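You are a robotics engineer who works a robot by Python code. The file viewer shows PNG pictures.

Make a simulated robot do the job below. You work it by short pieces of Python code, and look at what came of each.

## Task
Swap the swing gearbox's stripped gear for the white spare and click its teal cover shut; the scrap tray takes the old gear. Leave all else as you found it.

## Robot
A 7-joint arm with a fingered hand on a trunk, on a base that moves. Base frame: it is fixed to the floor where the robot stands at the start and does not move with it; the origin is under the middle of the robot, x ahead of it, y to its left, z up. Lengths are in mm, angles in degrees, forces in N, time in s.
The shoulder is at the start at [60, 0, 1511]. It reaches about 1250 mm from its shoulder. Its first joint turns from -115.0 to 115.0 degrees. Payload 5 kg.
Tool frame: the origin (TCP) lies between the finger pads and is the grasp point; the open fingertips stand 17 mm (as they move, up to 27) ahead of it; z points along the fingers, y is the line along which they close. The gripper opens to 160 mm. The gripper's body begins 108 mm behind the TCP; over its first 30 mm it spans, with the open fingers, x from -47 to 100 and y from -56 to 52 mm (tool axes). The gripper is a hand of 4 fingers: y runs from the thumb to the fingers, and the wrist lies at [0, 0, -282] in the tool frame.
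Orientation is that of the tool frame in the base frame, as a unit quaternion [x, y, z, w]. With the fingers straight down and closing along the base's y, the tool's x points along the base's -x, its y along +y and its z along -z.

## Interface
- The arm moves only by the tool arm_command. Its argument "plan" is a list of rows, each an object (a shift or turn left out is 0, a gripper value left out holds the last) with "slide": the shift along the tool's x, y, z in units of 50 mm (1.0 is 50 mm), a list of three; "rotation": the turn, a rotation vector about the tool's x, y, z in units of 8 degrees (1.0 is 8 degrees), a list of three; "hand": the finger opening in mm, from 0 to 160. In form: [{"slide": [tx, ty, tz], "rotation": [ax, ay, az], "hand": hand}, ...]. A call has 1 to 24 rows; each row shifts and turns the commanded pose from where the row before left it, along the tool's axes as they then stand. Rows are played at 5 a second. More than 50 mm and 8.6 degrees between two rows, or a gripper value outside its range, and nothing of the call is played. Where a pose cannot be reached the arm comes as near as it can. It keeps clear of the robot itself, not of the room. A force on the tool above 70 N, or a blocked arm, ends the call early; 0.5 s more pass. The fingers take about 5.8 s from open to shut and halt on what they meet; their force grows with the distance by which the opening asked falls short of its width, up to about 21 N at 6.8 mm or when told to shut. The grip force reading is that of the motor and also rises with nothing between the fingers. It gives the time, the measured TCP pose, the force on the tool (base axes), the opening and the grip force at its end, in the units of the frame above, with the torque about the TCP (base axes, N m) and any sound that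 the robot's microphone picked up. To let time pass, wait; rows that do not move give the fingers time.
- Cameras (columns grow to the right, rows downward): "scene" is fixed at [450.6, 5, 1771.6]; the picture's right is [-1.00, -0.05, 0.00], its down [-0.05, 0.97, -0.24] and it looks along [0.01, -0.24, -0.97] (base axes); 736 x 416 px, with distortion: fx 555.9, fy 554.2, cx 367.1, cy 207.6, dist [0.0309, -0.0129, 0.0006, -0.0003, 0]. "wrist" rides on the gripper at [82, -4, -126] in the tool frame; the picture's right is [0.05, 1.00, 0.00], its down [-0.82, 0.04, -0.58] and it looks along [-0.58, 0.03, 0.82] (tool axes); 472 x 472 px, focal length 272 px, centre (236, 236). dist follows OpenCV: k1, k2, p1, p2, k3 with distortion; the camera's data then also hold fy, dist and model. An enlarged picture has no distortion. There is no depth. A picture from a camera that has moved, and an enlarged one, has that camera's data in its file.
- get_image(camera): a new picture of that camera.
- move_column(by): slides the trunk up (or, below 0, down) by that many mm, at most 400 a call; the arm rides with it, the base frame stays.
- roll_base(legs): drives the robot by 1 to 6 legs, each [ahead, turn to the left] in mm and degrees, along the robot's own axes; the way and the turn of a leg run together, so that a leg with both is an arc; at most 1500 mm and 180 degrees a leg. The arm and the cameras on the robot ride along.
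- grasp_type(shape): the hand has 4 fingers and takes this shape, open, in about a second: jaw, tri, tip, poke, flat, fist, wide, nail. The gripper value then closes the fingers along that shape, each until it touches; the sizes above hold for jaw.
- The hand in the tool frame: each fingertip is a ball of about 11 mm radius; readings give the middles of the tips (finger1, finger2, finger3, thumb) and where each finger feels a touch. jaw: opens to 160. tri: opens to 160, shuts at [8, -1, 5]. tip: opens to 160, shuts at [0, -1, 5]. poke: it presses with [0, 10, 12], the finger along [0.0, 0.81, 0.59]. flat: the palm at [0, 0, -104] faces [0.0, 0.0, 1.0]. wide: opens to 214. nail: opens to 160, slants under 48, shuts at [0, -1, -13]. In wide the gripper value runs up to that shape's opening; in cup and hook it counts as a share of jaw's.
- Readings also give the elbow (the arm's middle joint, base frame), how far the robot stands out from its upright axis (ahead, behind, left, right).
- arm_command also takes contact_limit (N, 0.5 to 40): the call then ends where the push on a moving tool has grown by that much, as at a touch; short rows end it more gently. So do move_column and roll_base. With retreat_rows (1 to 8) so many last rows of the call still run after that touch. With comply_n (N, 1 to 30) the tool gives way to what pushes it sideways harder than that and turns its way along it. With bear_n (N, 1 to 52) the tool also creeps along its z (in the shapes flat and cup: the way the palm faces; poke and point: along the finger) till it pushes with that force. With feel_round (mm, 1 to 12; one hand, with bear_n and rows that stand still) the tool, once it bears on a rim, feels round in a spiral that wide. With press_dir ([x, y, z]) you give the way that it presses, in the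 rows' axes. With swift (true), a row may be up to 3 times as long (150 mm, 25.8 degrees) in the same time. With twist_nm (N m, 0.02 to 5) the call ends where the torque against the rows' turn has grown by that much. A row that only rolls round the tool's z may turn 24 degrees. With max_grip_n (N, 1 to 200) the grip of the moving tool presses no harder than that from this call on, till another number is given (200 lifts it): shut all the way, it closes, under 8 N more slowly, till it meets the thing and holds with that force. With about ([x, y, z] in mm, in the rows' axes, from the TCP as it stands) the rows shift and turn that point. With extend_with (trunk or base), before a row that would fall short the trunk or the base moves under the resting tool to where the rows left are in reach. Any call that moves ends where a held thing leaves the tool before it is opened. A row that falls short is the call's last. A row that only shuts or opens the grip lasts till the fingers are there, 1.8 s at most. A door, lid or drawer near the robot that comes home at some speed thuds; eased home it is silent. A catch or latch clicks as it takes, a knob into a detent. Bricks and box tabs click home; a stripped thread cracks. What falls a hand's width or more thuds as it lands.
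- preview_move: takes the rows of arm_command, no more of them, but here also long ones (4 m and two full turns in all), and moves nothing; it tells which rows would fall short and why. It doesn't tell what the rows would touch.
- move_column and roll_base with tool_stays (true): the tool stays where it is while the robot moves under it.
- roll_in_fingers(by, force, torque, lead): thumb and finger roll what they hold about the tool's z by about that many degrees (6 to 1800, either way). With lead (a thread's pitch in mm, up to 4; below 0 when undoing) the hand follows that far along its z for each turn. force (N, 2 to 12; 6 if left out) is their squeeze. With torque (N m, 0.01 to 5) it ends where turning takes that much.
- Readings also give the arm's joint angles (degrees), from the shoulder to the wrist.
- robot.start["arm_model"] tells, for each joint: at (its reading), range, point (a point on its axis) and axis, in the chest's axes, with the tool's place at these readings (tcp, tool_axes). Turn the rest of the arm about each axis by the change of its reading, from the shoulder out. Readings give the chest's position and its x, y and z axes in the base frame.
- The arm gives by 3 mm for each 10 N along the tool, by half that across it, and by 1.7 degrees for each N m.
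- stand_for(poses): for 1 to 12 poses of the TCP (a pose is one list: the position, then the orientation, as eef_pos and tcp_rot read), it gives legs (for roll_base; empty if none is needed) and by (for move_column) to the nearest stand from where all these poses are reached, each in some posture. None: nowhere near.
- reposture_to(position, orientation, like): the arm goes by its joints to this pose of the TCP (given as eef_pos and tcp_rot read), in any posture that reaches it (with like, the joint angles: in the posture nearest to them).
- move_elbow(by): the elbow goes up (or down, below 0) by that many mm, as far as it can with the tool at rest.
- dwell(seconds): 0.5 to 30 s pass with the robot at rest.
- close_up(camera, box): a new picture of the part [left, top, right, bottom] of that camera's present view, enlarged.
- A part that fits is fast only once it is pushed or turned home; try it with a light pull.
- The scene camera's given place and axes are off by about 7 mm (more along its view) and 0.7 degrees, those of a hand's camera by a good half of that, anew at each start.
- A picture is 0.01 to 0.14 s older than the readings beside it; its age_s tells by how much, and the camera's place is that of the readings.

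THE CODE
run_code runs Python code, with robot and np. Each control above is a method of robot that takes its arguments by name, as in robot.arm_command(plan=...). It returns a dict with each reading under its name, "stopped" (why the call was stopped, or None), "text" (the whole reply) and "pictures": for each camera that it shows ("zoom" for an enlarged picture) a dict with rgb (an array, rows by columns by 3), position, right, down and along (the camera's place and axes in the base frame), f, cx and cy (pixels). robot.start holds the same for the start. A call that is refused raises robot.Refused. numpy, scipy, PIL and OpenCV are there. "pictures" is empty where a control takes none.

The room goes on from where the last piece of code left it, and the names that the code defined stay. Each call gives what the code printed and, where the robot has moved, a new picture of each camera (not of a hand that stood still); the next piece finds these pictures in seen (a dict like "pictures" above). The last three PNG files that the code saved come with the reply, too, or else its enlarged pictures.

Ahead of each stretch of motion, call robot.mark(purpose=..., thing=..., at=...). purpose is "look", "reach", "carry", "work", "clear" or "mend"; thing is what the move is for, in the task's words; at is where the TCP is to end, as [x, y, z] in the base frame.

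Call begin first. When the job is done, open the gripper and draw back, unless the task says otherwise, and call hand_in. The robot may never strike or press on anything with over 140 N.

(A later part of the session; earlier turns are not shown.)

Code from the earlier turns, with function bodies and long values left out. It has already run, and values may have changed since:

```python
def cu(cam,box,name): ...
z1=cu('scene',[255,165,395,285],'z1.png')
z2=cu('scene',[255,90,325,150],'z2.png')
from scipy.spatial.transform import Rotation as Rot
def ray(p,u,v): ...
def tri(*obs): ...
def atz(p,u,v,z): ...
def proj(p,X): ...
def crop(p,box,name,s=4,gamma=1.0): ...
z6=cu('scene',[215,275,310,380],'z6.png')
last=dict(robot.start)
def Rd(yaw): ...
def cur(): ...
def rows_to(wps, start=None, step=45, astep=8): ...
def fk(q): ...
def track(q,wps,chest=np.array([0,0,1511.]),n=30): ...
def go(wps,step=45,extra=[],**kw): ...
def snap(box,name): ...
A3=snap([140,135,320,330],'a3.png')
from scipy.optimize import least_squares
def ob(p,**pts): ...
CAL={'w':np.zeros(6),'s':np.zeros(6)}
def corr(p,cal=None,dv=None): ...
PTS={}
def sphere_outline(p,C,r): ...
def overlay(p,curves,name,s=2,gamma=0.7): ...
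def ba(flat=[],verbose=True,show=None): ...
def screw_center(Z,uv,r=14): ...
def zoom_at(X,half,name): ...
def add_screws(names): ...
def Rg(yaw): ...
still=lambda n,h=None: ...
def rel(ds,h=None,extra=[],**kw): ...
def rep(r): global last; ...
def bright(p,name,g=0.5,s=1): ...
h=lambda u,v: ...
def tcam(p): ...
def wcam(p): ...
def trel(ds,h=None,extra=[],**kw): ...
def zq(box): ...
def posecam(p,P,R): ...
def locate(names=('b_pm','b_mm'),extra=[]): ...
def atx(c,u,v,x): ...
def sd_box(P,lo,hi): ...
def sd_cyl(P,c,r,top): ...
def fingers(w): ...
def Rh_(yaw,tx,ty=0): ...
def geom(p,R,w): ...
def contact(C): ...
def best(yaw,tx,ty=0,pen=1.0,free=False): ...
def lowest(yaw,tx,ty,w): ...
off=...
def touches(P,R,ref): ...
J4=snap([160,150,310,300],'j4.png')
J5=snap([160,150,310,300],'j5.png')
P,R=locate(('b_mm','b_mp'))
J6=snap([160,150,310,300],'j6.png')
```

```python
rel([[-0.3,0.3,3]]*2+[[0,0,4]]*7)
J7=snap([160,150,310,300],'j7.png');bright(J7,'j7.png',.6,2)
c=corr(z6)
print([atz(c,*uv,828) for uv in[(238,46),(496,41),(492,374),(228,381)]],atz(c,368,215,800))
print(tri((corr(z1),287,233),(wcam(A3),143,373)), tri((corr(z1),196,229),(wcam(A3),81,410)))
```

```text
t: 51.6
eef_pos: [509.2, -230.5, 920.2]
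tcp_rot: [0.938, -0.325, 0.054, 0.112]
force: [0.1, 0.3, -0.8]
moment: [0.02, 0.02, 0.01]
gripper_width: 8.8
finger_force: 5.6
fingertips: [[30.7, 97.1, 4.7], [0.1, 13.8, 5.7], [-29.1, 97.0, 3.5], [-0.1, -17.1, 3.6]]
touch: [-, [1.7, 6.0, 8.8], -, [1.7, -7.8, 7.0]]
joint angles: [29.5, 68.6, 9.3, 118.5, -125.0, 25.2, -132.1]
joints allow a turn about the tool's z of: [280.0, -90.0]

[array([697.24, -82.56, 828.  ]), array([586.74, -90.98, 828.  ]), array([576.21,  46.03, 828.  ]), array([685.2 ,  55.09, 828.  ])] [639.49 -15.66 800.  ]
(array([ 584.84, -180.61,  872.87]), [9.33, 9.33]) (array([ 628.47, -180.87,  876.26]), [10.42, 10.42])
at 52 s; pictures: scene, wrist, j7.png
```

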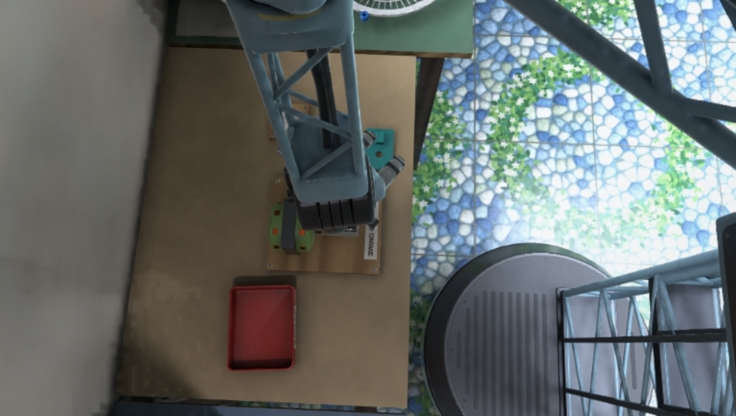

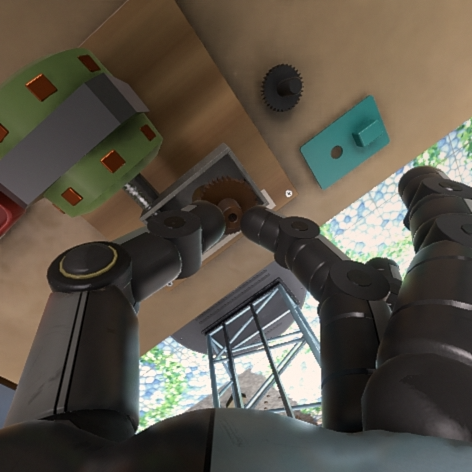

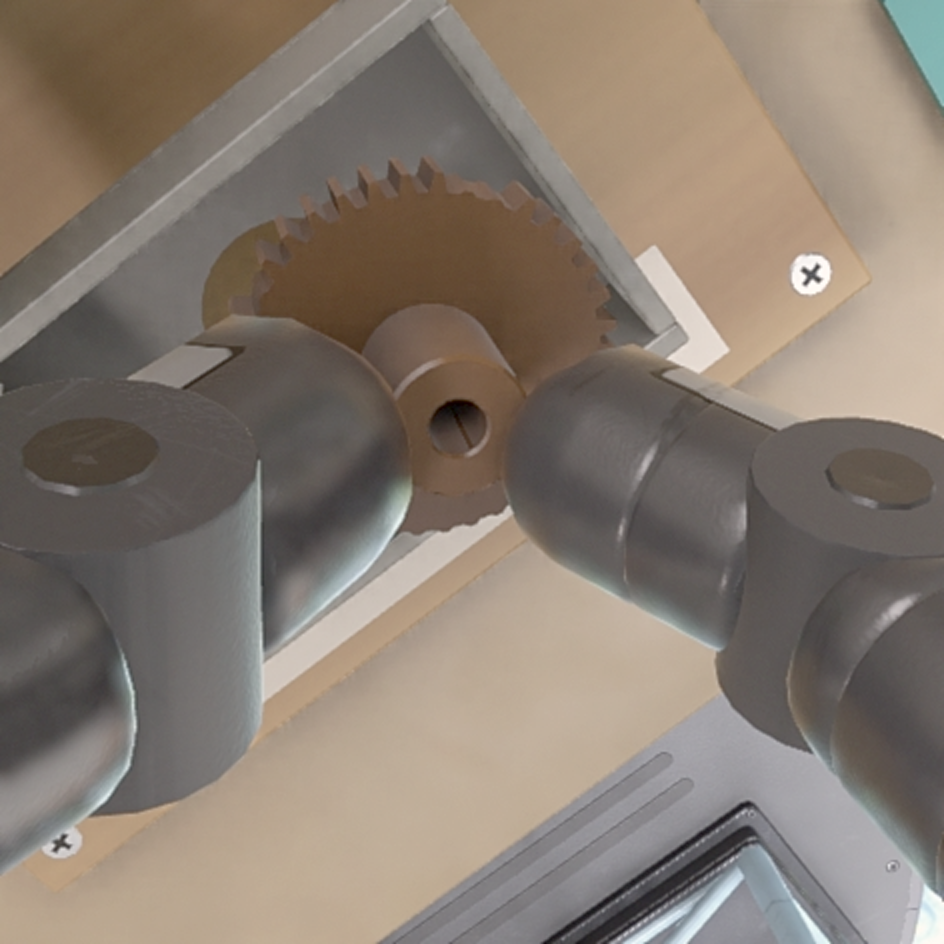

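```python
Rh=cur()[1]
robot.mark(purpose='carry',thing='stripped gear',at=[642,-6,833])
go([([511,-215,922],Rh,None,16),([522,-155,922],Rh,None,31),([562,-92,915],Rh,None,38),([618,-32,896],Rh,None,30),([638,-10,873],Rh,None,20),([642,-6,848],Rh,None,13)])
K1=snap([160,150,310,300],'k1.png')
```

```text
t: 54.5
eef_pos: [641.5, -5.1, 847.6]
tcp_rot: [0.937, -0.325, 0.053, 0.112]
force: [0.6, -0.1, 0.0]
moment: [-0.01, 0.01, 0.01]
gripper_width: 8.7
finger_force: 6.1
fingertips: [[29.6, 95.2, 5.0], [0.1, 13.8, 5.7], [-30.3, 95.3, 4.2], [-0.1, -17.1, 3.6]]
touch: [-, [1.0, 5.7, 8.9], -, [1.5, -7.9, 6.5]]
joint angles: [8.5, 79.3, 16.9, 98.1, -90.7, 30.4, -147.5]
joints allow a turn about the tool's z of: [320.0, -20.0]
at 54 s; pictures: scene, wrist, k1.png
```

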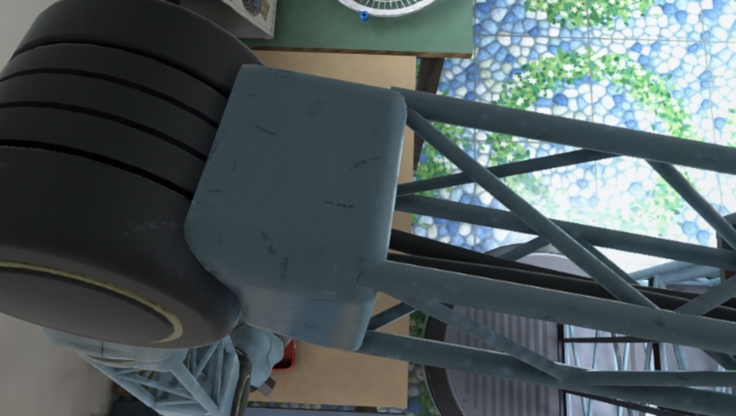

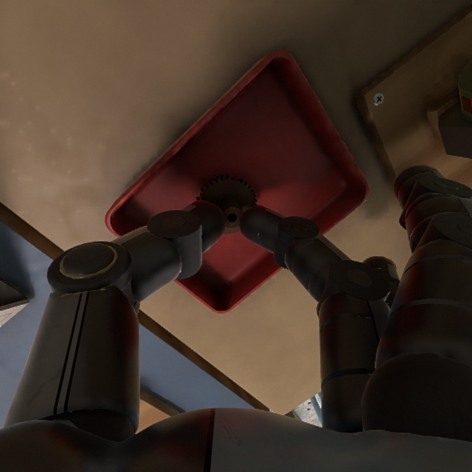

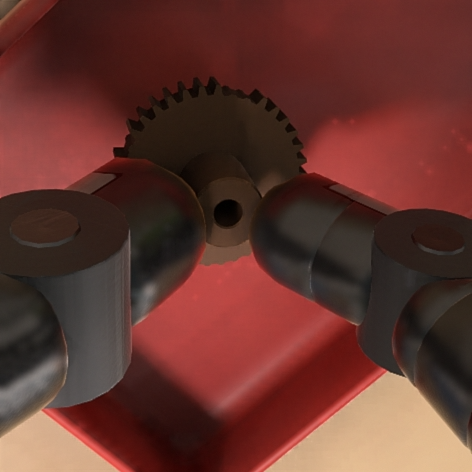

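```python
rel([[0,0,-4]]*2+[[0,0,-2]]*5,contact_limit=2.5)
K2=snap([160,150,310,300],'k2.png');bright(K2,'k2.png',.6)
robot.mark(purpose='clear',thing='stripped gear',at=[642,-6,875])
rep(robot.arm_command(plan=[{'hand':24}]))
K3=snap([160,150,310,300],'k3.png');bright(K3,'k3.png',.6)
```

```text
t: 56.6
eef_pos: [642.8, -6.2, 832.9]
tcp_rot: [0.937, -0.325, 0.054, 0.112]
force: [0.9, 0.2, 2.3]
moment: [-0.01, -0.02, -0.03]
gripper_width: 9.0
finger_force: 8.0
fingertips: [[29.6, 95.2, 5.0], [0.1, 13.8, 5.7], [-30.3, 95.3, 4.2], [0.3, -16.1, 2.8]]
touch: [-, [2.6, 7.4, 9.2], -, [3.8, -6.4, 5.6]]
joint angles: [8.0, 80.9, 16.4, 96.5, -90.9, 30.0, -147.4]
joints allow a turn about the tool's z of: [320.0, -20.0]
stopped in row 7: the force on the tool changed by as much as was asked; the commanded pose now lies on the row's line, as far along as the tool got

t: 58.1
eef_pos: [642.9, -6.3, 832.5]
tcp_rot: [0.938, -0.325, 0.054, 0.112]
force: [0.4, -0.5, 0.1]
mean force: [-0.09, 0.04, 0.64]
moment: [0.0, -0.02, -0.01]
gripper_width: 23.8
finger_force: 0.0
fingertips: [[29.9, 122.4, -13.1], [-0.1, 21.8, 6.4], [-29.5, 121.6, -13.0], [-0.2, -23.6, 4.0]]
joint angles: [8.0, 81.0, 16.4, 96.5, -91.0, 30.0, -147.4]
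joints allow a turn about the tool's z of: [320.0, -20.0]
at 58 s; pictures: scene, wrist, k2.png, k3.png
```

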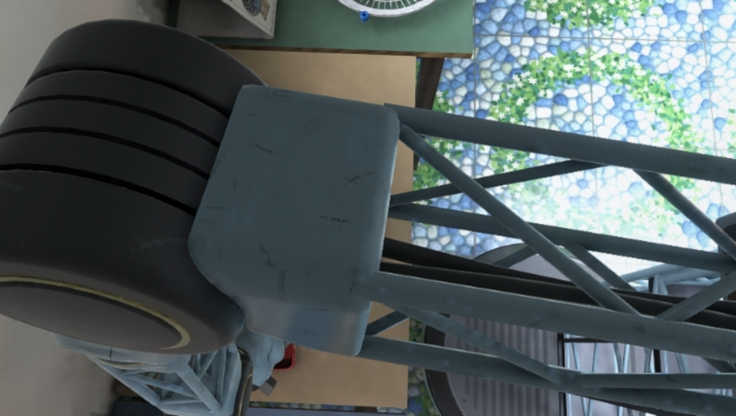

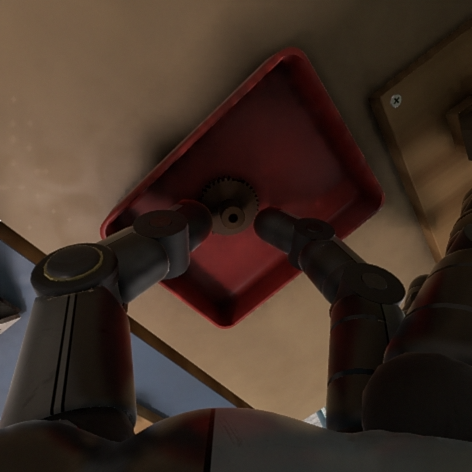

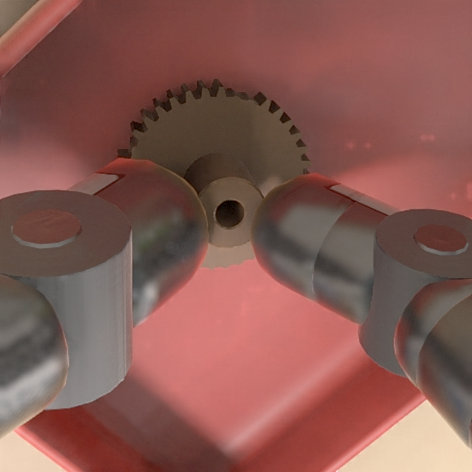

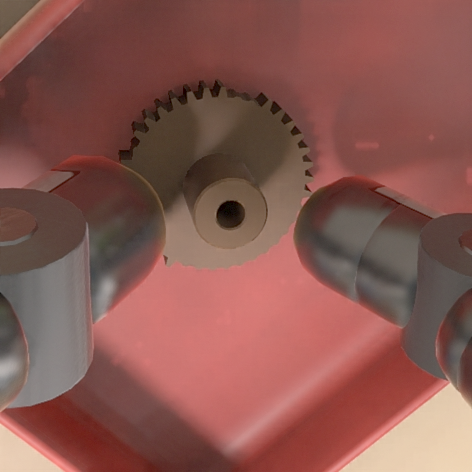

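```python
p,R=cur();SP=PTS['hub']
RS=Rg(90)
wps=[([642,-6,872],R,24,20),([640,-22,912],Rh_(137,-9,9),24,44),([636,-90,942],Rh_(124,-7,6),24,40),([629,-290,940],Rh_(96,-3,1),24,42),([626.5,-370,905],RS,24,44),([625.8,-395,873],RS,24,21),([625.8,-397.5,853],RS,24,10)]
pv=robot.preview_move(plan=rows_to(wps+[([625.8,-397.5,833],RS,24)]))['text'];print(pv)
if pv.startswith('every row'):
    robot.mark(purpose='reach',thing='white spare gear',at=[625.8,-397.5,834])
    go(wps)
    L1=snap([160,130,310,280],'l1.png');bright(L1,'l1.png',1,2)
    z13=cu('scene',[322,184,366,238],'z13.png');bright(z13,'z13.png',.6,2)
```

```text
every row is in reach
fingertips at the last pose, as now bent (base frame): [[502.0, -426.0, 849.0], [602.0, -396.0, 827.0], [503.0, -366.0, 849.0], [648.0, -397.0, 827.0]]
t: 62.1
eef_pos: [624.7, -397.5, 850.7]
tcp_rot: [-0.706, 0.708, 0.013, -0.01]
force: [-0.1, -0.7, -0.5]
moment: [0.03, -0.01, 0.05]
gripper_width: 23.9
finger_force: 0.2
fingertips: [[30.6, 124.1, -15.2], [-0.1, 21.8, 6.4], [-30.7, 124.1, -13.8], [-0.2, -23.6, 4.0]]
joint angles: [54.5, 85.2, 28.8, 79.8, -63.0, 34.2, -172.7]
joints allow a turn about the tool's z of: [360.0, 0.0]
at 62 s; pictures: scene, wrist, l1.png, z13.png
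```

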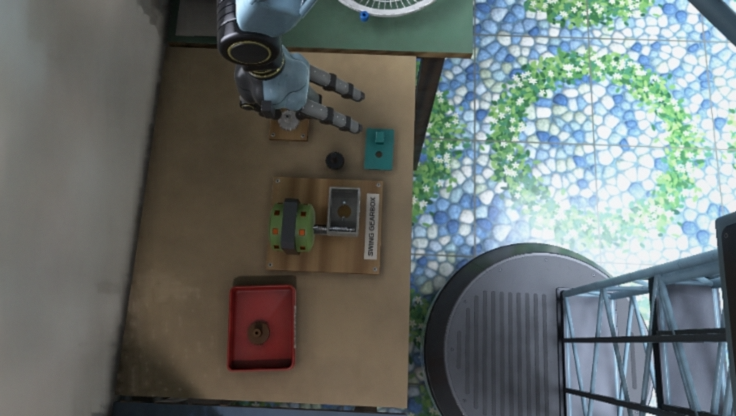

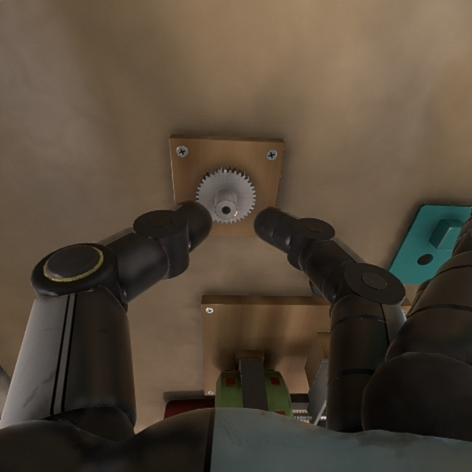

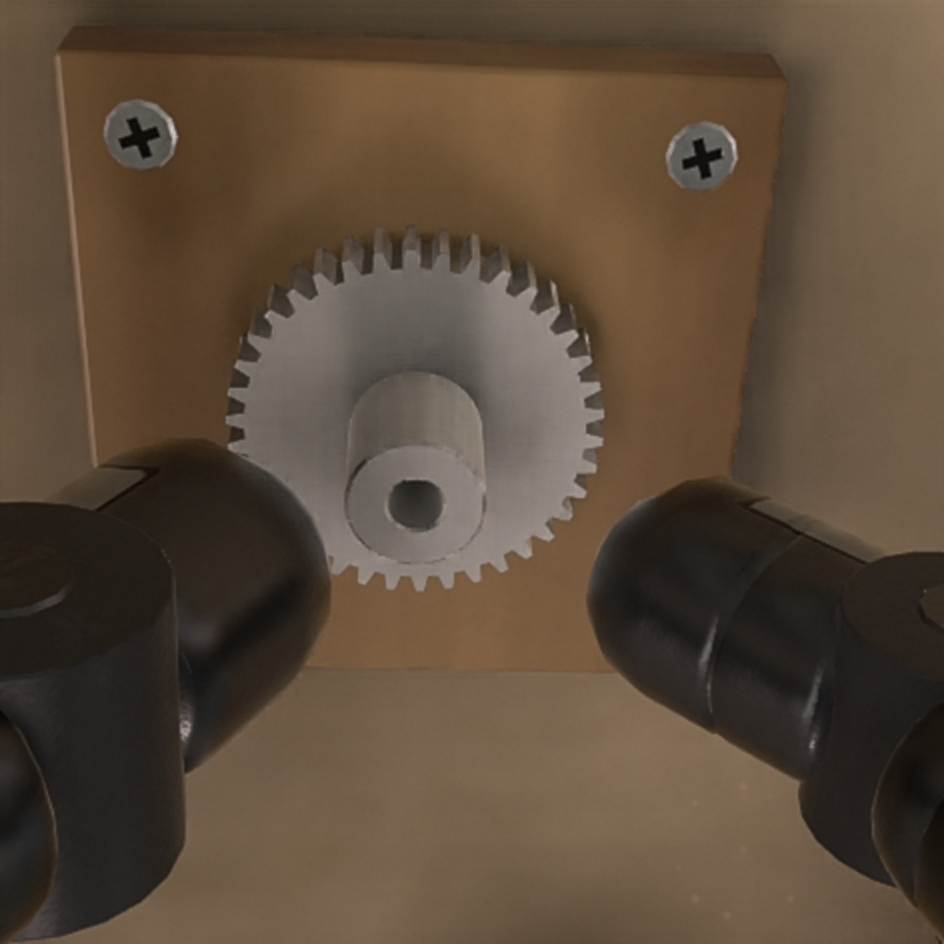

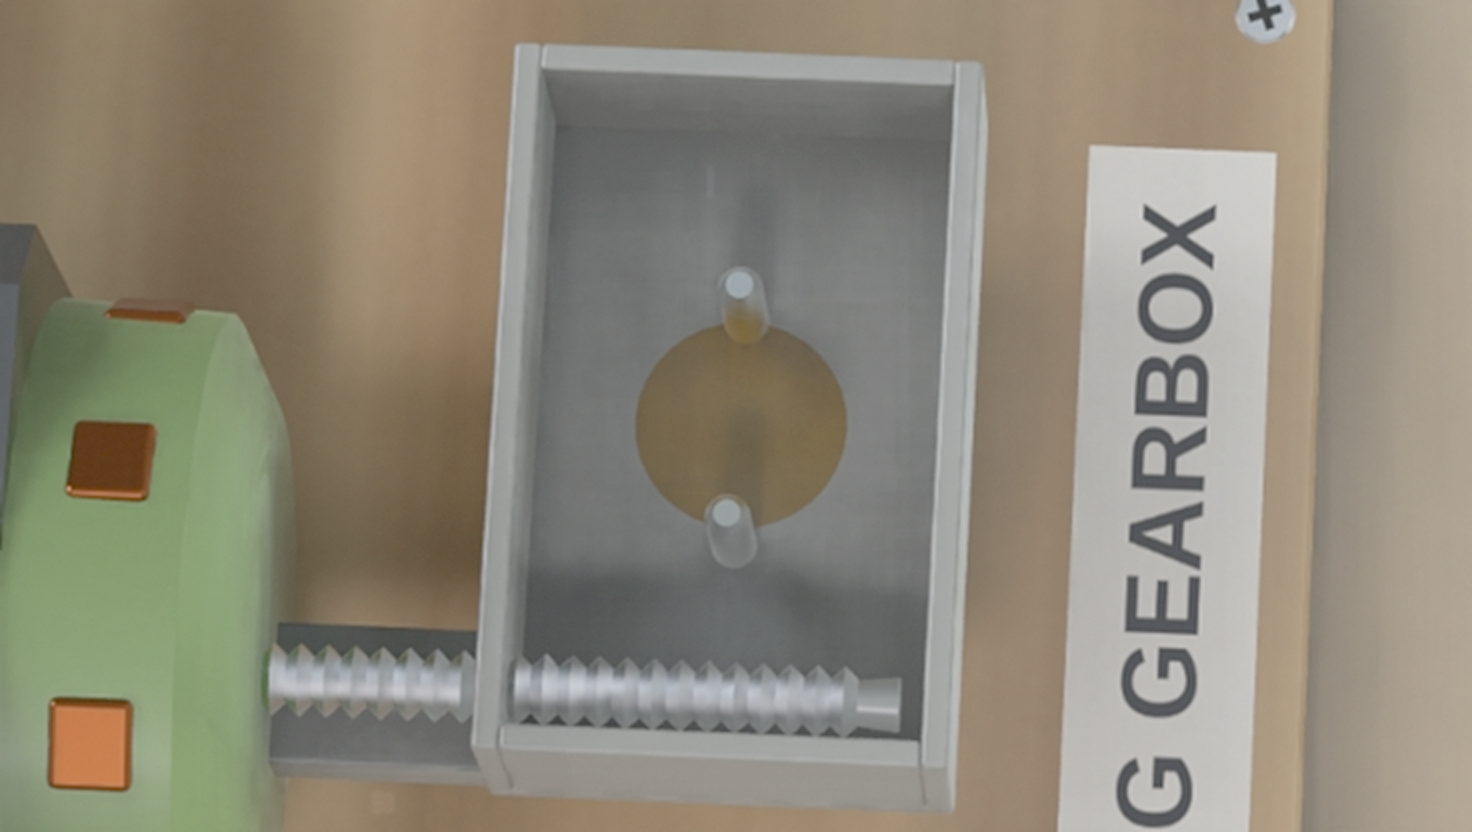

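```python
add_screws(['s_pm','s_mm','b_pm'])
ob(L1,hub=h(416,504));ob(z13,pin=h(739,284))
ba(flat=['s_','b_','c_','r_','pin'],verbose=False)
print(CAL,[(k,PTS[k]) for k in('hub','pin','pin2','ohub','knob')])
P,R=locate(('s_pm','s_mm'));SP=PTS['hub']
RS=Rg(85)
tgt=SP+[0,0,-2]-RS.apply([0,-1.5,5.3]);print(tgt)
def goL(wps,P,R,extra=[],**kw): return rep(robot.arm_command(plan=rows_to(wps,start=(P,R))+extra,**kw))
goL([(tgt+[0,0,8],RS,None,9),(tgt+[0,0,1.5],RS,None,3.5)],P,R,extra=still(1))
P,R=locate(('s_pm','s_mm'));print(R.inv().apply(SP+[0,0,-2]-P))
L2=snap([160,130,310,280],'l2.png');bright(L2,'l2.png',1,2)
```

```text
s_pm [239.93 240.12] [241.53 234.98]
s_mm [239.01 241.08] [238.69 236.89]
b_pm [239.7  238.49] [239.51 234.55]
{'w': array([ 1.39,  1.62, -0.1 ,  0.25,  0.67, -0.44]), 's': array([ 2.86, -2.32,  6.5 , -0.06, -0.32,  0.28])} [('hub', array([ 627.3 , -397.76,  831.09])), ('pin', array([ 510.87, -232.14,  863.41])), ('pin2', array([ 510.47, -206.12,  863.4 ])), ('ohub', array([ 510.77, -232.28,  869.15])), ('knob', array([ 510.46, -206.28,  892.08]))]
locate [ 623.59 -396.47  851.07] reading [ 624.7 -397.5  850.7] dx [-0.33  0.65  0.34  0.02  0.01  0.01] cost 1.4
[ 625.99 -397.64  834.44]
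t: 63.5
eef_pos: [626.2, -399.1, 837.6]
tcp_rot: [-0.676, 0.737, 0.011, -0.013]
force: [-0.3, -0.9, 0.5]
moment: [0.0, 0.0, -0.02]
gripper_width: 23.9
finger_force: 0.1
fingertips: [[30.6, 124.1, -15.2], [-0.1, 21.8, 6.4], [-30.7, 124.1, -13.8], [-0.2, -23.6, 4.0]]
joint angles: [53.4, 86.5, 27.8, 77.9, -62.0, 33.6, -168.7]
joints allow a turn about the tool's z of: [360.0, -10.0]

locate [ 626.77 -397.81  837.04] reading [ 626.2 -399.1  837.6] dx [-0.02  1.   -0.34  0.04 -0.    0.01] cost 3.1
[-0.13 -0.79  7.93]
at 64 s; pictures: scene, wrist, t.png, screws.png, l2.png
```

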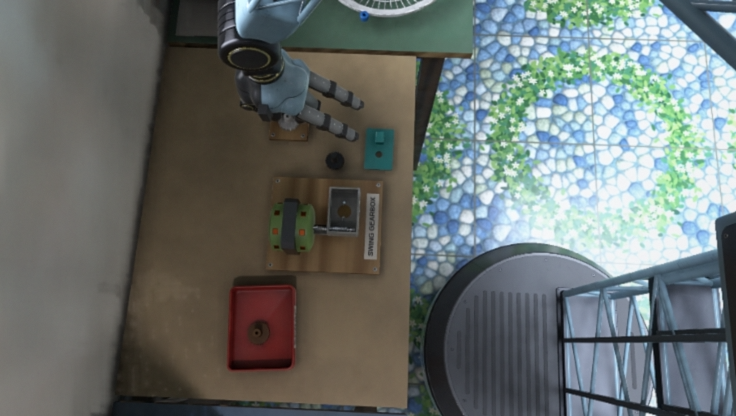

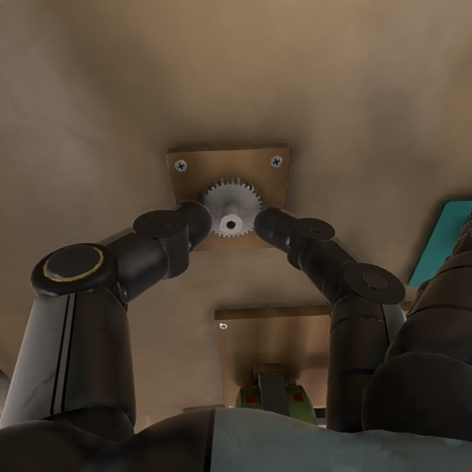

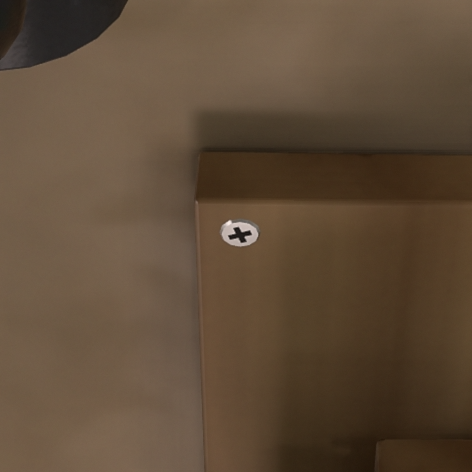

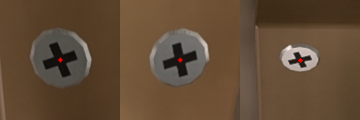

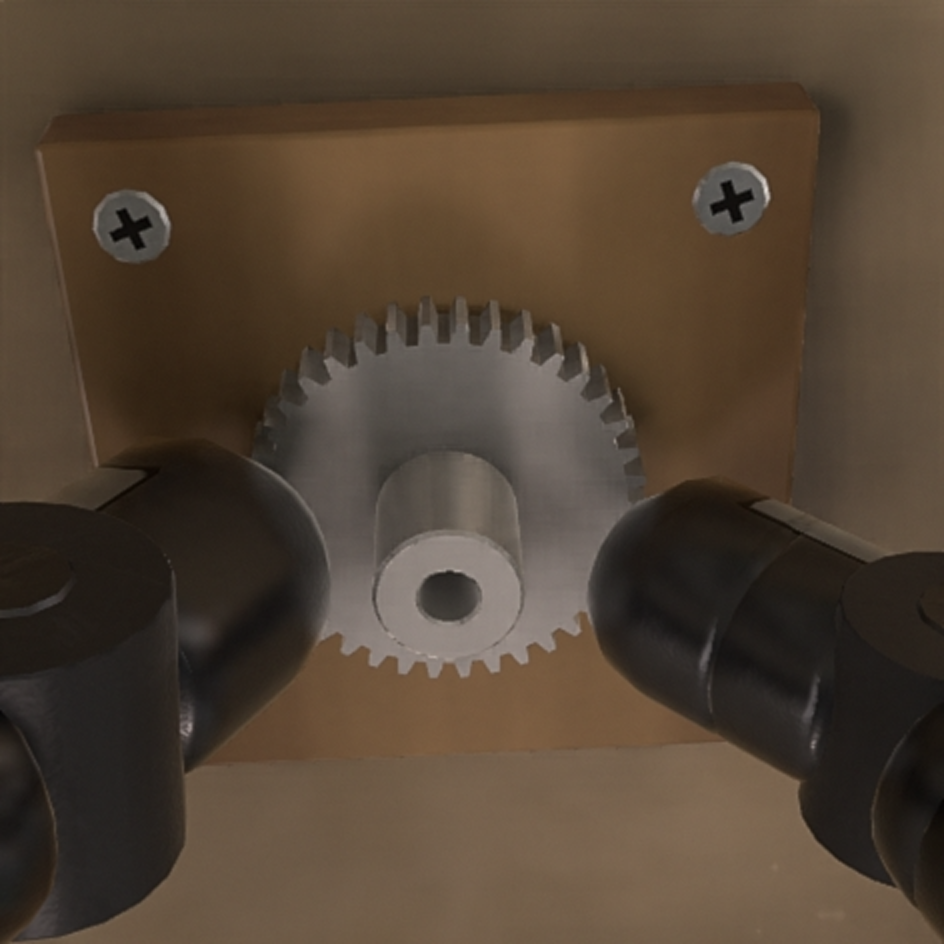

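```python
trel([[0,0.5,2.2]],extra=still(3,0),max_grip_n=10)
P,R=locate(('s_pm','s_mm'));print(R.inv().apply(SP-P));touches(P,R,SP)
spare_grasp=(P,R)
L3=snap([160,130,310,280],'l3.png');bright(L3,'l3.png',.8,2)
```

```text
t: 65.4
eef_pos: [625.9, -399.9, 834.8]
tcp_rot: [-0.676, 0.737, 0.011, -0.013]
force: [0.7, -0.6, -0.2]
mean force: [0.17, 0.03, -0.08]
moment: [0.03, 0.01, 0.02]
gripper_width: 11.3
finger_force: 10.2
fingertips: [[29.7, 104.1, 0.6], [0.5, 14.0, 5.3], [-29.8, 105.1, -0.2], [-0.2, -17.2, 3.2]]
touch: [-, [1.4, 6.1, 5.1], -, [-1.2, -9.3, 5.9]]
joint angles: [53.4, 86.7, 27.7, 77.7, -62.0, 33.5, -168.7]
joints allow a turn about the tool's z of: [360.0, -10.0]

locate [ 626.53 -397.59  835.07] reading [ 625.9 -399.9  834.8] dx [ 0.69  1.27 -0.26  0.04 -0.03  0.04] cost 5.3
[ 0.08 -0.91  3.95]
touch at [-7.13 -0.71 -0.91]
touch at [ 8.4   0.56 -2.24]
tip [-14.93   0.86  -0.85]
tip [16.27 -1.11  0.2 ]
at 65 s; pictures: scene, wrist, l3.png
```

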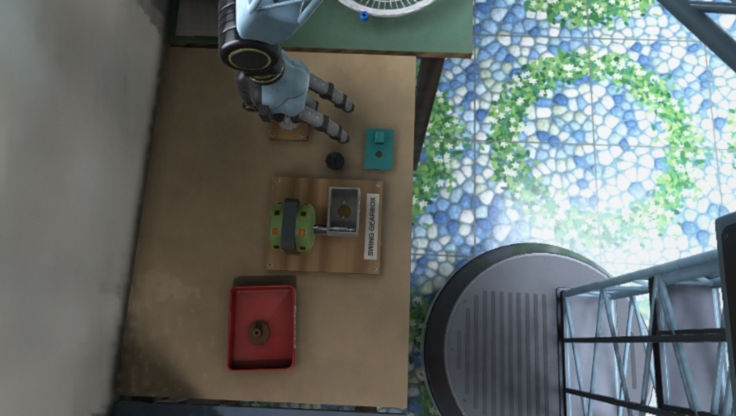

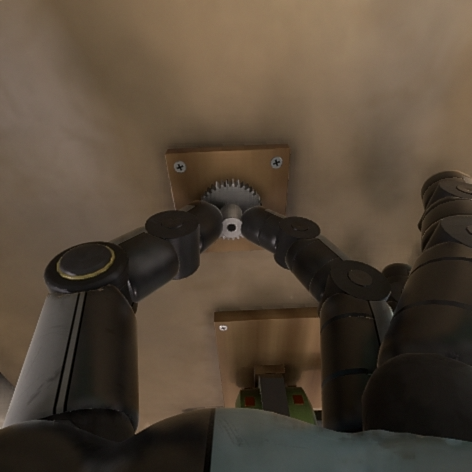

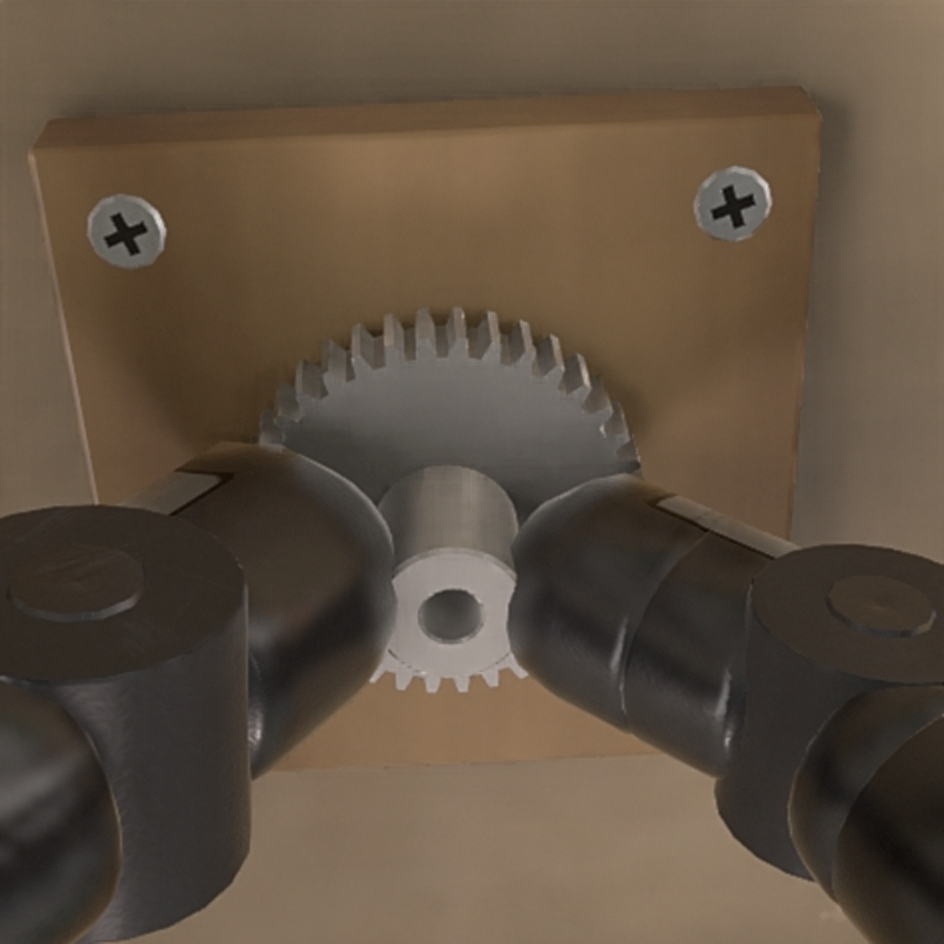

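```python
P,R=spare_grasp;c=posecam(L3,P,R)
ctr=atz(c,451/2,616/2,SP[2]);print(ctr)
tips_=[(327,362),(358,351),(390,344),(424,340),(458,340),(493,344),(527,354),(557,366),(402,689),(432,692),(463,692),(493,687)]
A=[]
for u,v in tips_:
    X=atz(c,u/2,v/2,SP[2]-17)-ctr;a=np.degrees(np.arctan2(X[1],X[0]));A.append(a);print(round(a,1),round(a%9,1),round(np.hypot(*X[:2]),1))
ph=np.degrees(np.angle(np.mean(np.exp(1j*np.radians(A)*40))))/40
yaw0=np.degrees(np.arctan2(-R.apply([0,1,0])[0],R.apply([0,1,0])[1]))
cands=[yaw0+(90.8+4.5-ph)%9+9*k for k in range(4,8)];print(ph,yaw0,cands)
YI=min(cands,key=lambda y:abs(y-139.5));RI=Rot.from_euler('z',YI-yaw0,degrees=True)*R
g_t=R.inv().apply(ctr-P)
robot.mark(purpose='carry',thing='white spare gear',at=[510,-232.5,882])
rel([[0,0,3]]*2+[[0,0,6]]*3)
L4=snap([160,130,310,280],'l4.png');bright(L4,'l4.png',.8,2)
```

```text
[ 626.96 -396.76  831.09]
-58.8 4.2 20.6
-67.4 4.6 20.1
-76.1 4.9 19.7
-85.4 4.6 19.5
-94.6 4.4 19.4
-104.3 3.7 19.4
-114.2 2.8 19.4
-123.2 2.8 19.6
74.4 2.4 20.6
83.2 2.2 20.5
92.4 2.4 20.6
101.4 2.4 20.4
3.429486908834466 85.09063308514169 [np.float64(122.96114617630722), np.float64(131.96114617630724), np.float64(140.96114617630724), np.float64(149.96114617630724)]
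t: 66.8
eef_pos: [625.9, -397.1, 859.0]
tcp_rot: [-0.676, 0.737, 0.01, -0.013]
force: [0.0, 0.8, -0.6]
moment: [0.01, -0.01, 0.01]
gripper_width: 10.6
finger_force: 10.5
fingertips: [[30.0, 94.7, 2.9], [0.5, 14.0, 5.3], [-30.2, 94.9, 4.2], [0.0, -18.5, 3.8]]
touch: [-, [1.7, 6.7, 5.8], -, [-1.3, -8.3, 5.1]]
joint angles: [53.8, 84.1, 27.9, 80.3, -61.7, 33.7, -168.2]
joints allow a turn about the tool's z of: [360.0, -10.0]
at 67 s; pictures: scene, wrist, l4.png
```

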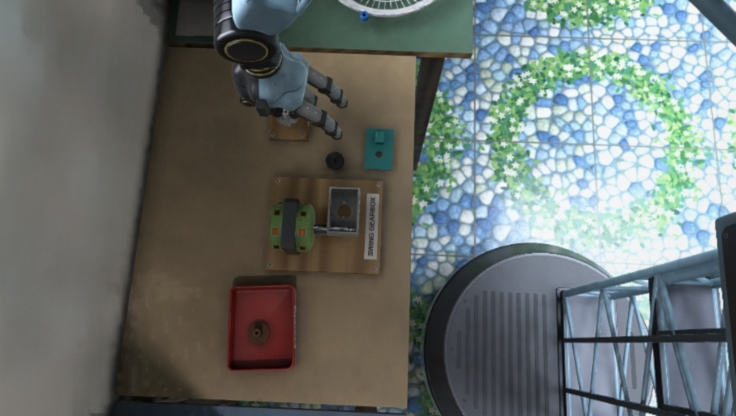

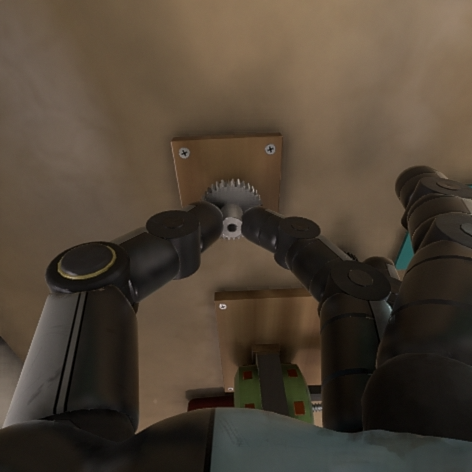

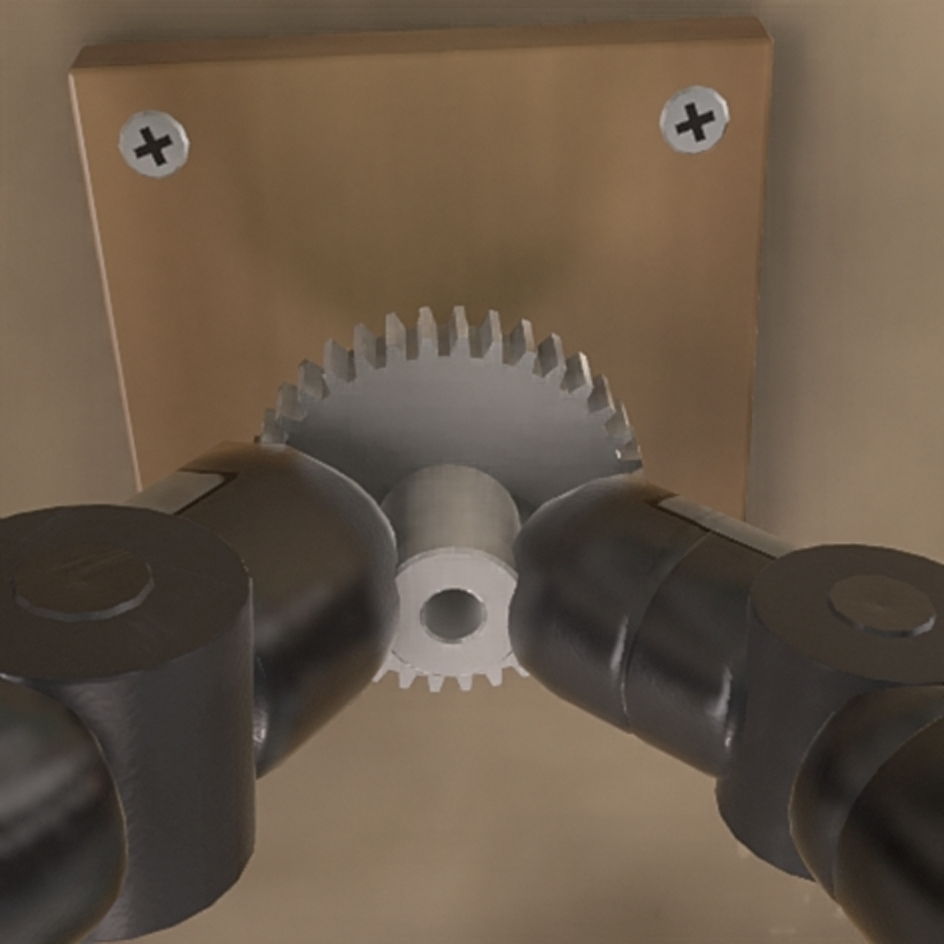

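```python
L5=snap([192,170,272,250],'l5.png')
def gear_outline(n,rt,rr,wt,wr,z,ph):
    pts=[]
    for k in range(n):
        a=np.radians(ph)+2*np.pi*k/n;e=np.array([np.cos(a),np.sin(a),0]);t=np.array([-np.sin(a),np.cos(a),0])
        pts+=[e*rr-t*wr/2,e*rt-t*wt/2,e*rt+t*wt/2,e*rr+t*wr/2]
    pts=np.array(pts+[pts[0]]);pts[:,2]=z;return pts
def circ(r,z,n=64):
    a=np.linspace(0,2*np.pi,n+1);return np.c_[r*np.cos(a),r*np.sin(a),np.full(n+1,z)]
bright(L5,'l5.png',.7,2)
```

```text
at 67 s; pictures: l5.png
```

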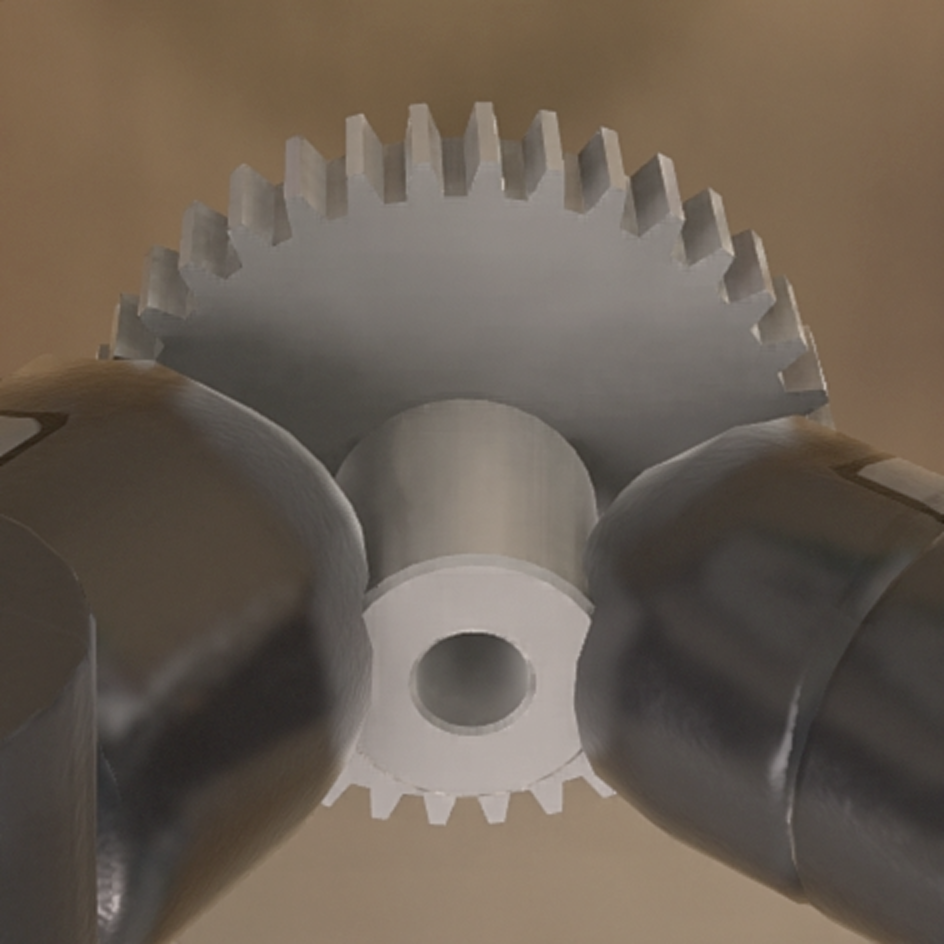

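```python
def gp(k,z,rt,n=40): a=2*np.pi*k/n;return np.array([rt*np.cos(a),rt*np.sin(a),z])
# gear frame: z down along the axis, origin at the hub's top; tooth 0 near tool +x
bot5=dict(zip(range(-7,7),[(126,295),(160,249),(193,203),(241,168),(295,138),(355,115),(418,104),(484,102),(548,111),(609,129),(665,155),(714,191),(755,233),(788,283)]))
top5=dict(zip(range(-5,7),[(184,266),(234,229),(291,198),(354,177),(419,165),(487,164),(553,171),(617,190),(676,218),(727,255),(770,299),(803,349)]))
top5.update(dict(zip(range(22,16,-1),[(329,803),(381,818),(437,824),(496,822),(553,812),(607,795)])))
bot2=dict(zip(range(-3,4),[(362,314),(393,303),(426,297),(461,297),(494,301),(527,310),(556,324)]))
top2=dict(zip(range(23,15,-1),[(345,652),(373,665),(403,674),(434,677),(464,677),(494,672),(523,663),(551,650)]))
def gres(c,pos,Rm,bot,top,hubuv,rt,h1,h2,n=40):
    r=[proj(c,pos+Rm.apply(gp(k,h2,rt,n)))-np.array(uv)/2 for k,uv in bot.items()]+[proj(c,pos+Rm.apply(gp(k,h1,rt,n)))-np.array(uv)/2 for k,uv in top.items()]
    r.append(2*(proj(c,pos)-np.array(hubuv)/2));return np.ravel(r)
R2=L2['tcp'][1];P2=np.array([626.77,-397.81,837.04]);c2=posecam(L2,P2,R2)
for n in(38,40,42):
    s=least_squares(lambda x:gres(c2,np.r_[x[:2],SP[2]],Rd(x[2]),bot2,{k+(n-40)//2:v for k,v in top2.items()},(449,596),*x[3:],n),[627,-397,85,19.5,17,23]);print(n,s.x,s.cost)
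    if n==40: dims=s.x[3:]
s=least_squares(lambda x:np.r_[gres(tcam(L5),x[:3],Rot.from_rotvec(x[3:],degrees=True),bot5,top5,(473,682),*dims),(x[2]-4)/.3],[0,-1,4,0,0,0]);print(s.x,s.cost)
gpos,gR=s.x[:3],Rot.from_rotvec(s.x[3:],degrees=True)
print('axis in base',cur()[1].apply(gR.apply([0,0,1]))*100,'bottom',gpos+gR.apply([0,0,23]))
```

```text
38 [ 627.3  -397.89   83.78   19.69   15.36   22.65] 2.0475690453084154
40 [ 627.31 -397.89   84.07   20.58   16.76   20.37] 2.589141663931001
42 [ 627.32 -397.89   84.34   21.44   18.12   18.16] 6.47912194528376
[-1.68 -0.42  4.53  2.5   1.67  0.76] 866.7542160409605
axis in base [  0.81  -3.6  -99.93] bottom [-1.   -1.42 27.5 ]
at 67 s; pictures: none, as the robot has not moved
```

```python
from scipy.ndimage import map_coordinates
def ring(Z,c,C,r,N=720):
    a=np.linspace(0,2*np.pi,N,endpoint=False);uv=np.array([proj(c,C+[r*np.cos(t),r*np.sin(t),0]) for t in a])-.5
    return a,map_coordinates(Z['rgb'].astype(float).mean(2),[uv[:,1],uv[:,0]],order=1)
a,g=ring(z2,corr(z2),SP+[0,0,-16],18.6);F=abs(np.fft.rfft(g));print('teeth',20+np.argmax(F[20:60]))
for n in(36,37,38):
    sh=lambda d:{(k+(n-40)/2 if k>10 else k):v for k,v in d.items()}
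    def f(x): return np.r_[gres(c2,np.r_[x[:2],SP[2]],Rd(x[2]),bot2,sh(top2),(449,596),*x[3:6],n),gres(tcam(L5),x[6:9],Rot.from_rotvec(x[9:],degrees=True),bot5,sh(top5),(473,682),*x[3:6],n)]
    s=least_squares(f,[627,-397,85,19.5,17,23,0,-1,4,0,0,0]);print(n,s.x,s.cost)
```

```text
teeth 38
36 [ 627.31 -396.93   83.53   19.38   17.03   26.03    0.28   -0.37    2.72
    2.39   -2.43    0.94] 233.66301518256995
37 [ 627.31 -397.34   83.65   19.55   16.36   24.5     0.04   -0.37    2.88
    2.51   -1.15    0.89] 79.51387231982093
38 [ 627.3  -397.74   83.77   19.68   15.68   23.08    0.01   -0.39    2.75
    2.6     0.19    0.83] 31.392220147510592
at 67 s; pictures: none, as the robot has not moved
```

```python
dims=s.x[3:6];gpos,gR=s.x[6:9],Rot.from_rotvec(s.x[9:],degrees=True);gbot=gpos+gR.apply([0,0,23])
RF,RT=11.0,12.9
def tool_for_gear(tooth_angle): return Rd(tooth_angle-180)*gR.inv()
for k in(23,24):
    R_=tool_for_gear(95.54+9.4737*k)
    for w in(10.5,17):
        for hz in np.arange(0,20,.25):
            if geom(np.array([0,0,hz])-R_.apply(gpos),R_,w)[2].min()>0: print(k,w,'hub above seat',hz);break
RI=tool_for_gear(95.54+9.4737*24)
tg=PTS['pin']-RI.apply(gbot);print(tg)
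p,R=cur()
wps=[([620,-388,885],Rg(85),None,28),([580,-330,922],Rg(96),None,28),([525,-252,927],Rg(133),None,20),(tg+[0,0,28],RI,None,14),(tg+[0,0,14],RI,None,7)]
pv=robot.preview_move(plan=rows_to(wps+[(tg+[0,0,-12],RI)]))['text'];print(pv)
if pv.startswith('every row'):
    robot.mark(purpose='carry',thing='white spare gear',at=[float(v) for v in tg+[0,0,-9]])
    go(wps)
    P,R=locate(('b_mm','b_mp'));print('bore - pin',P+R.apply(gbot)-PTS['pin'])
    M1=snap([192,170,272,250],'m1.png');bright(M1,'m1.png',.7,2)
```

```text
23 10.5 hub above seat 10.25
23 17 hub above seat 13.25
24 10.5 hub above seat 9.75
24 17 hub above seat 12.25
[ 510.71 -232.36  889.17]
would fall short: row 10 (row 10: joint 7 at its end (1 is at the shoulder); short by 5.0 mm and 2.0 degrees; another posture of the arm reaches the last pose; with extend_with the robot looks for a place from which the rows are in reach)
fingertips at the last pose, as now bent (base frame): [[479.0, -327.0, 878.0], [502.0, -244.0, 873.0], [430.0, -292.0, 879.0], [521.0, -219.0, 873.0]]
at 67 s; pictures: scene, wrist
```

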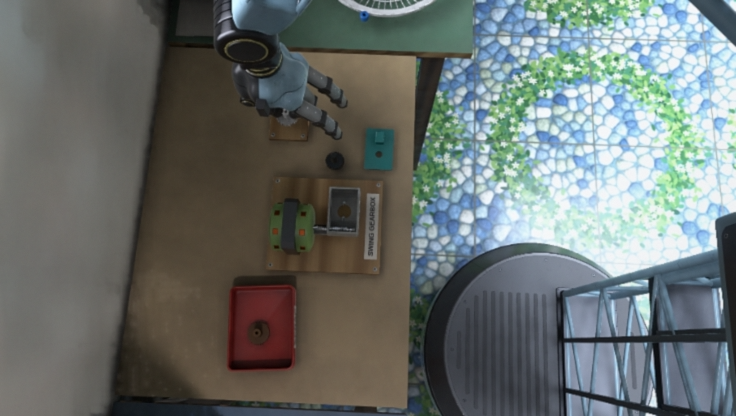

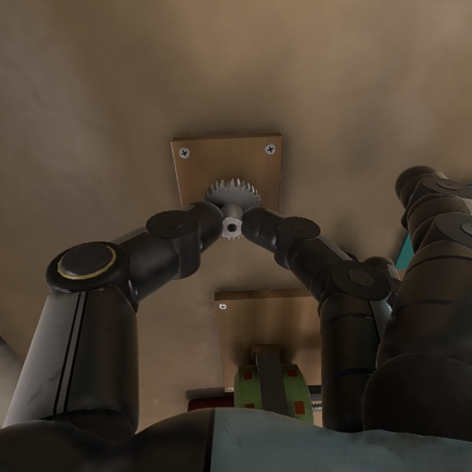

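```python
for wps in ([([620,-388,885],Rg(85),None,28),([575,-322,922],Rg(89),None,30),([525,-252,929],Rg(108),None,29),(tg+[0,0,28],Rg(139),None,14),(tg+[0,0,14],RI,None,7)],
            [([620,-388,885],Rg(85),None,28),([575,-322,922],Rg(86),None,30),([516,-240,929],Rg(95),None,29),(tg+[0,0,22],Rg(140),None,3),(tg+[0,0,14],RI,None,4)]):
    pv=robot.preview_move(plan=rows_to(wps+[(tg+[0,0,-12],RI)]))['text'];print(pv)
    if pv.startswith('every row'): break
if pv.startswith('every row'):
    robot.mark(purpose='carry',thing='white spare gear',at=[float(v) for v in tg+[0,0,-9]])
    go(wps)
    P,R=locate(('b_mm','b_mp'));print('bore - pin',P+R.apply(gbot)-PTS['pin'])
    M1=snap([192,170,272,250],'m1.png');bright(M1,'m1.png',.7,2)
```

```text
every row is in reach
fingertips at the last pose, as now bent (base frame): [[479.0, -327.0, 878.0], [502.0, -244.0, 873.0], [430.0, -292.0, 878.0], [521.0, -219.0, 873.0]]
t: 70.1
eef_pos: [511.7, -232.8, 904.4]
tcp_rot: [0.95, -0.311, -0.01, 0.02]
force: [0.1, 0.7, 0.6]
moment: [0.03, -0.01, 0.0]
gripper_width: 10.6
finger_force: 9.3
fingertips: [[30.0, 94.7, 2.9], [0.5, 14.0, 5.3], [-30.2, 94.9, 4.2], [0.0, -18.5, 3.8]]
touch: [-, [0.8, 5.6, 6.1], -, [-1.0, -8.5, 5.5]]
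joint angles: [40.7, 70.8, 15.6, 112.5, -97.2, 17.4, -171.6]
joints allow a turn about the tool's z of: [360.0, -70.0]

far b_mp
locate [ 511.53 -232.85  904.03] reading [ 511.7 -232.8  904.4] dx [ 0.22  0.53 -0.15  0.06 -0.03 -0.02] cost 0.9
bore - pin [ 0.79 -0.4  14.86]
at 70 s; pictures: scene, wrist, m1.png
```

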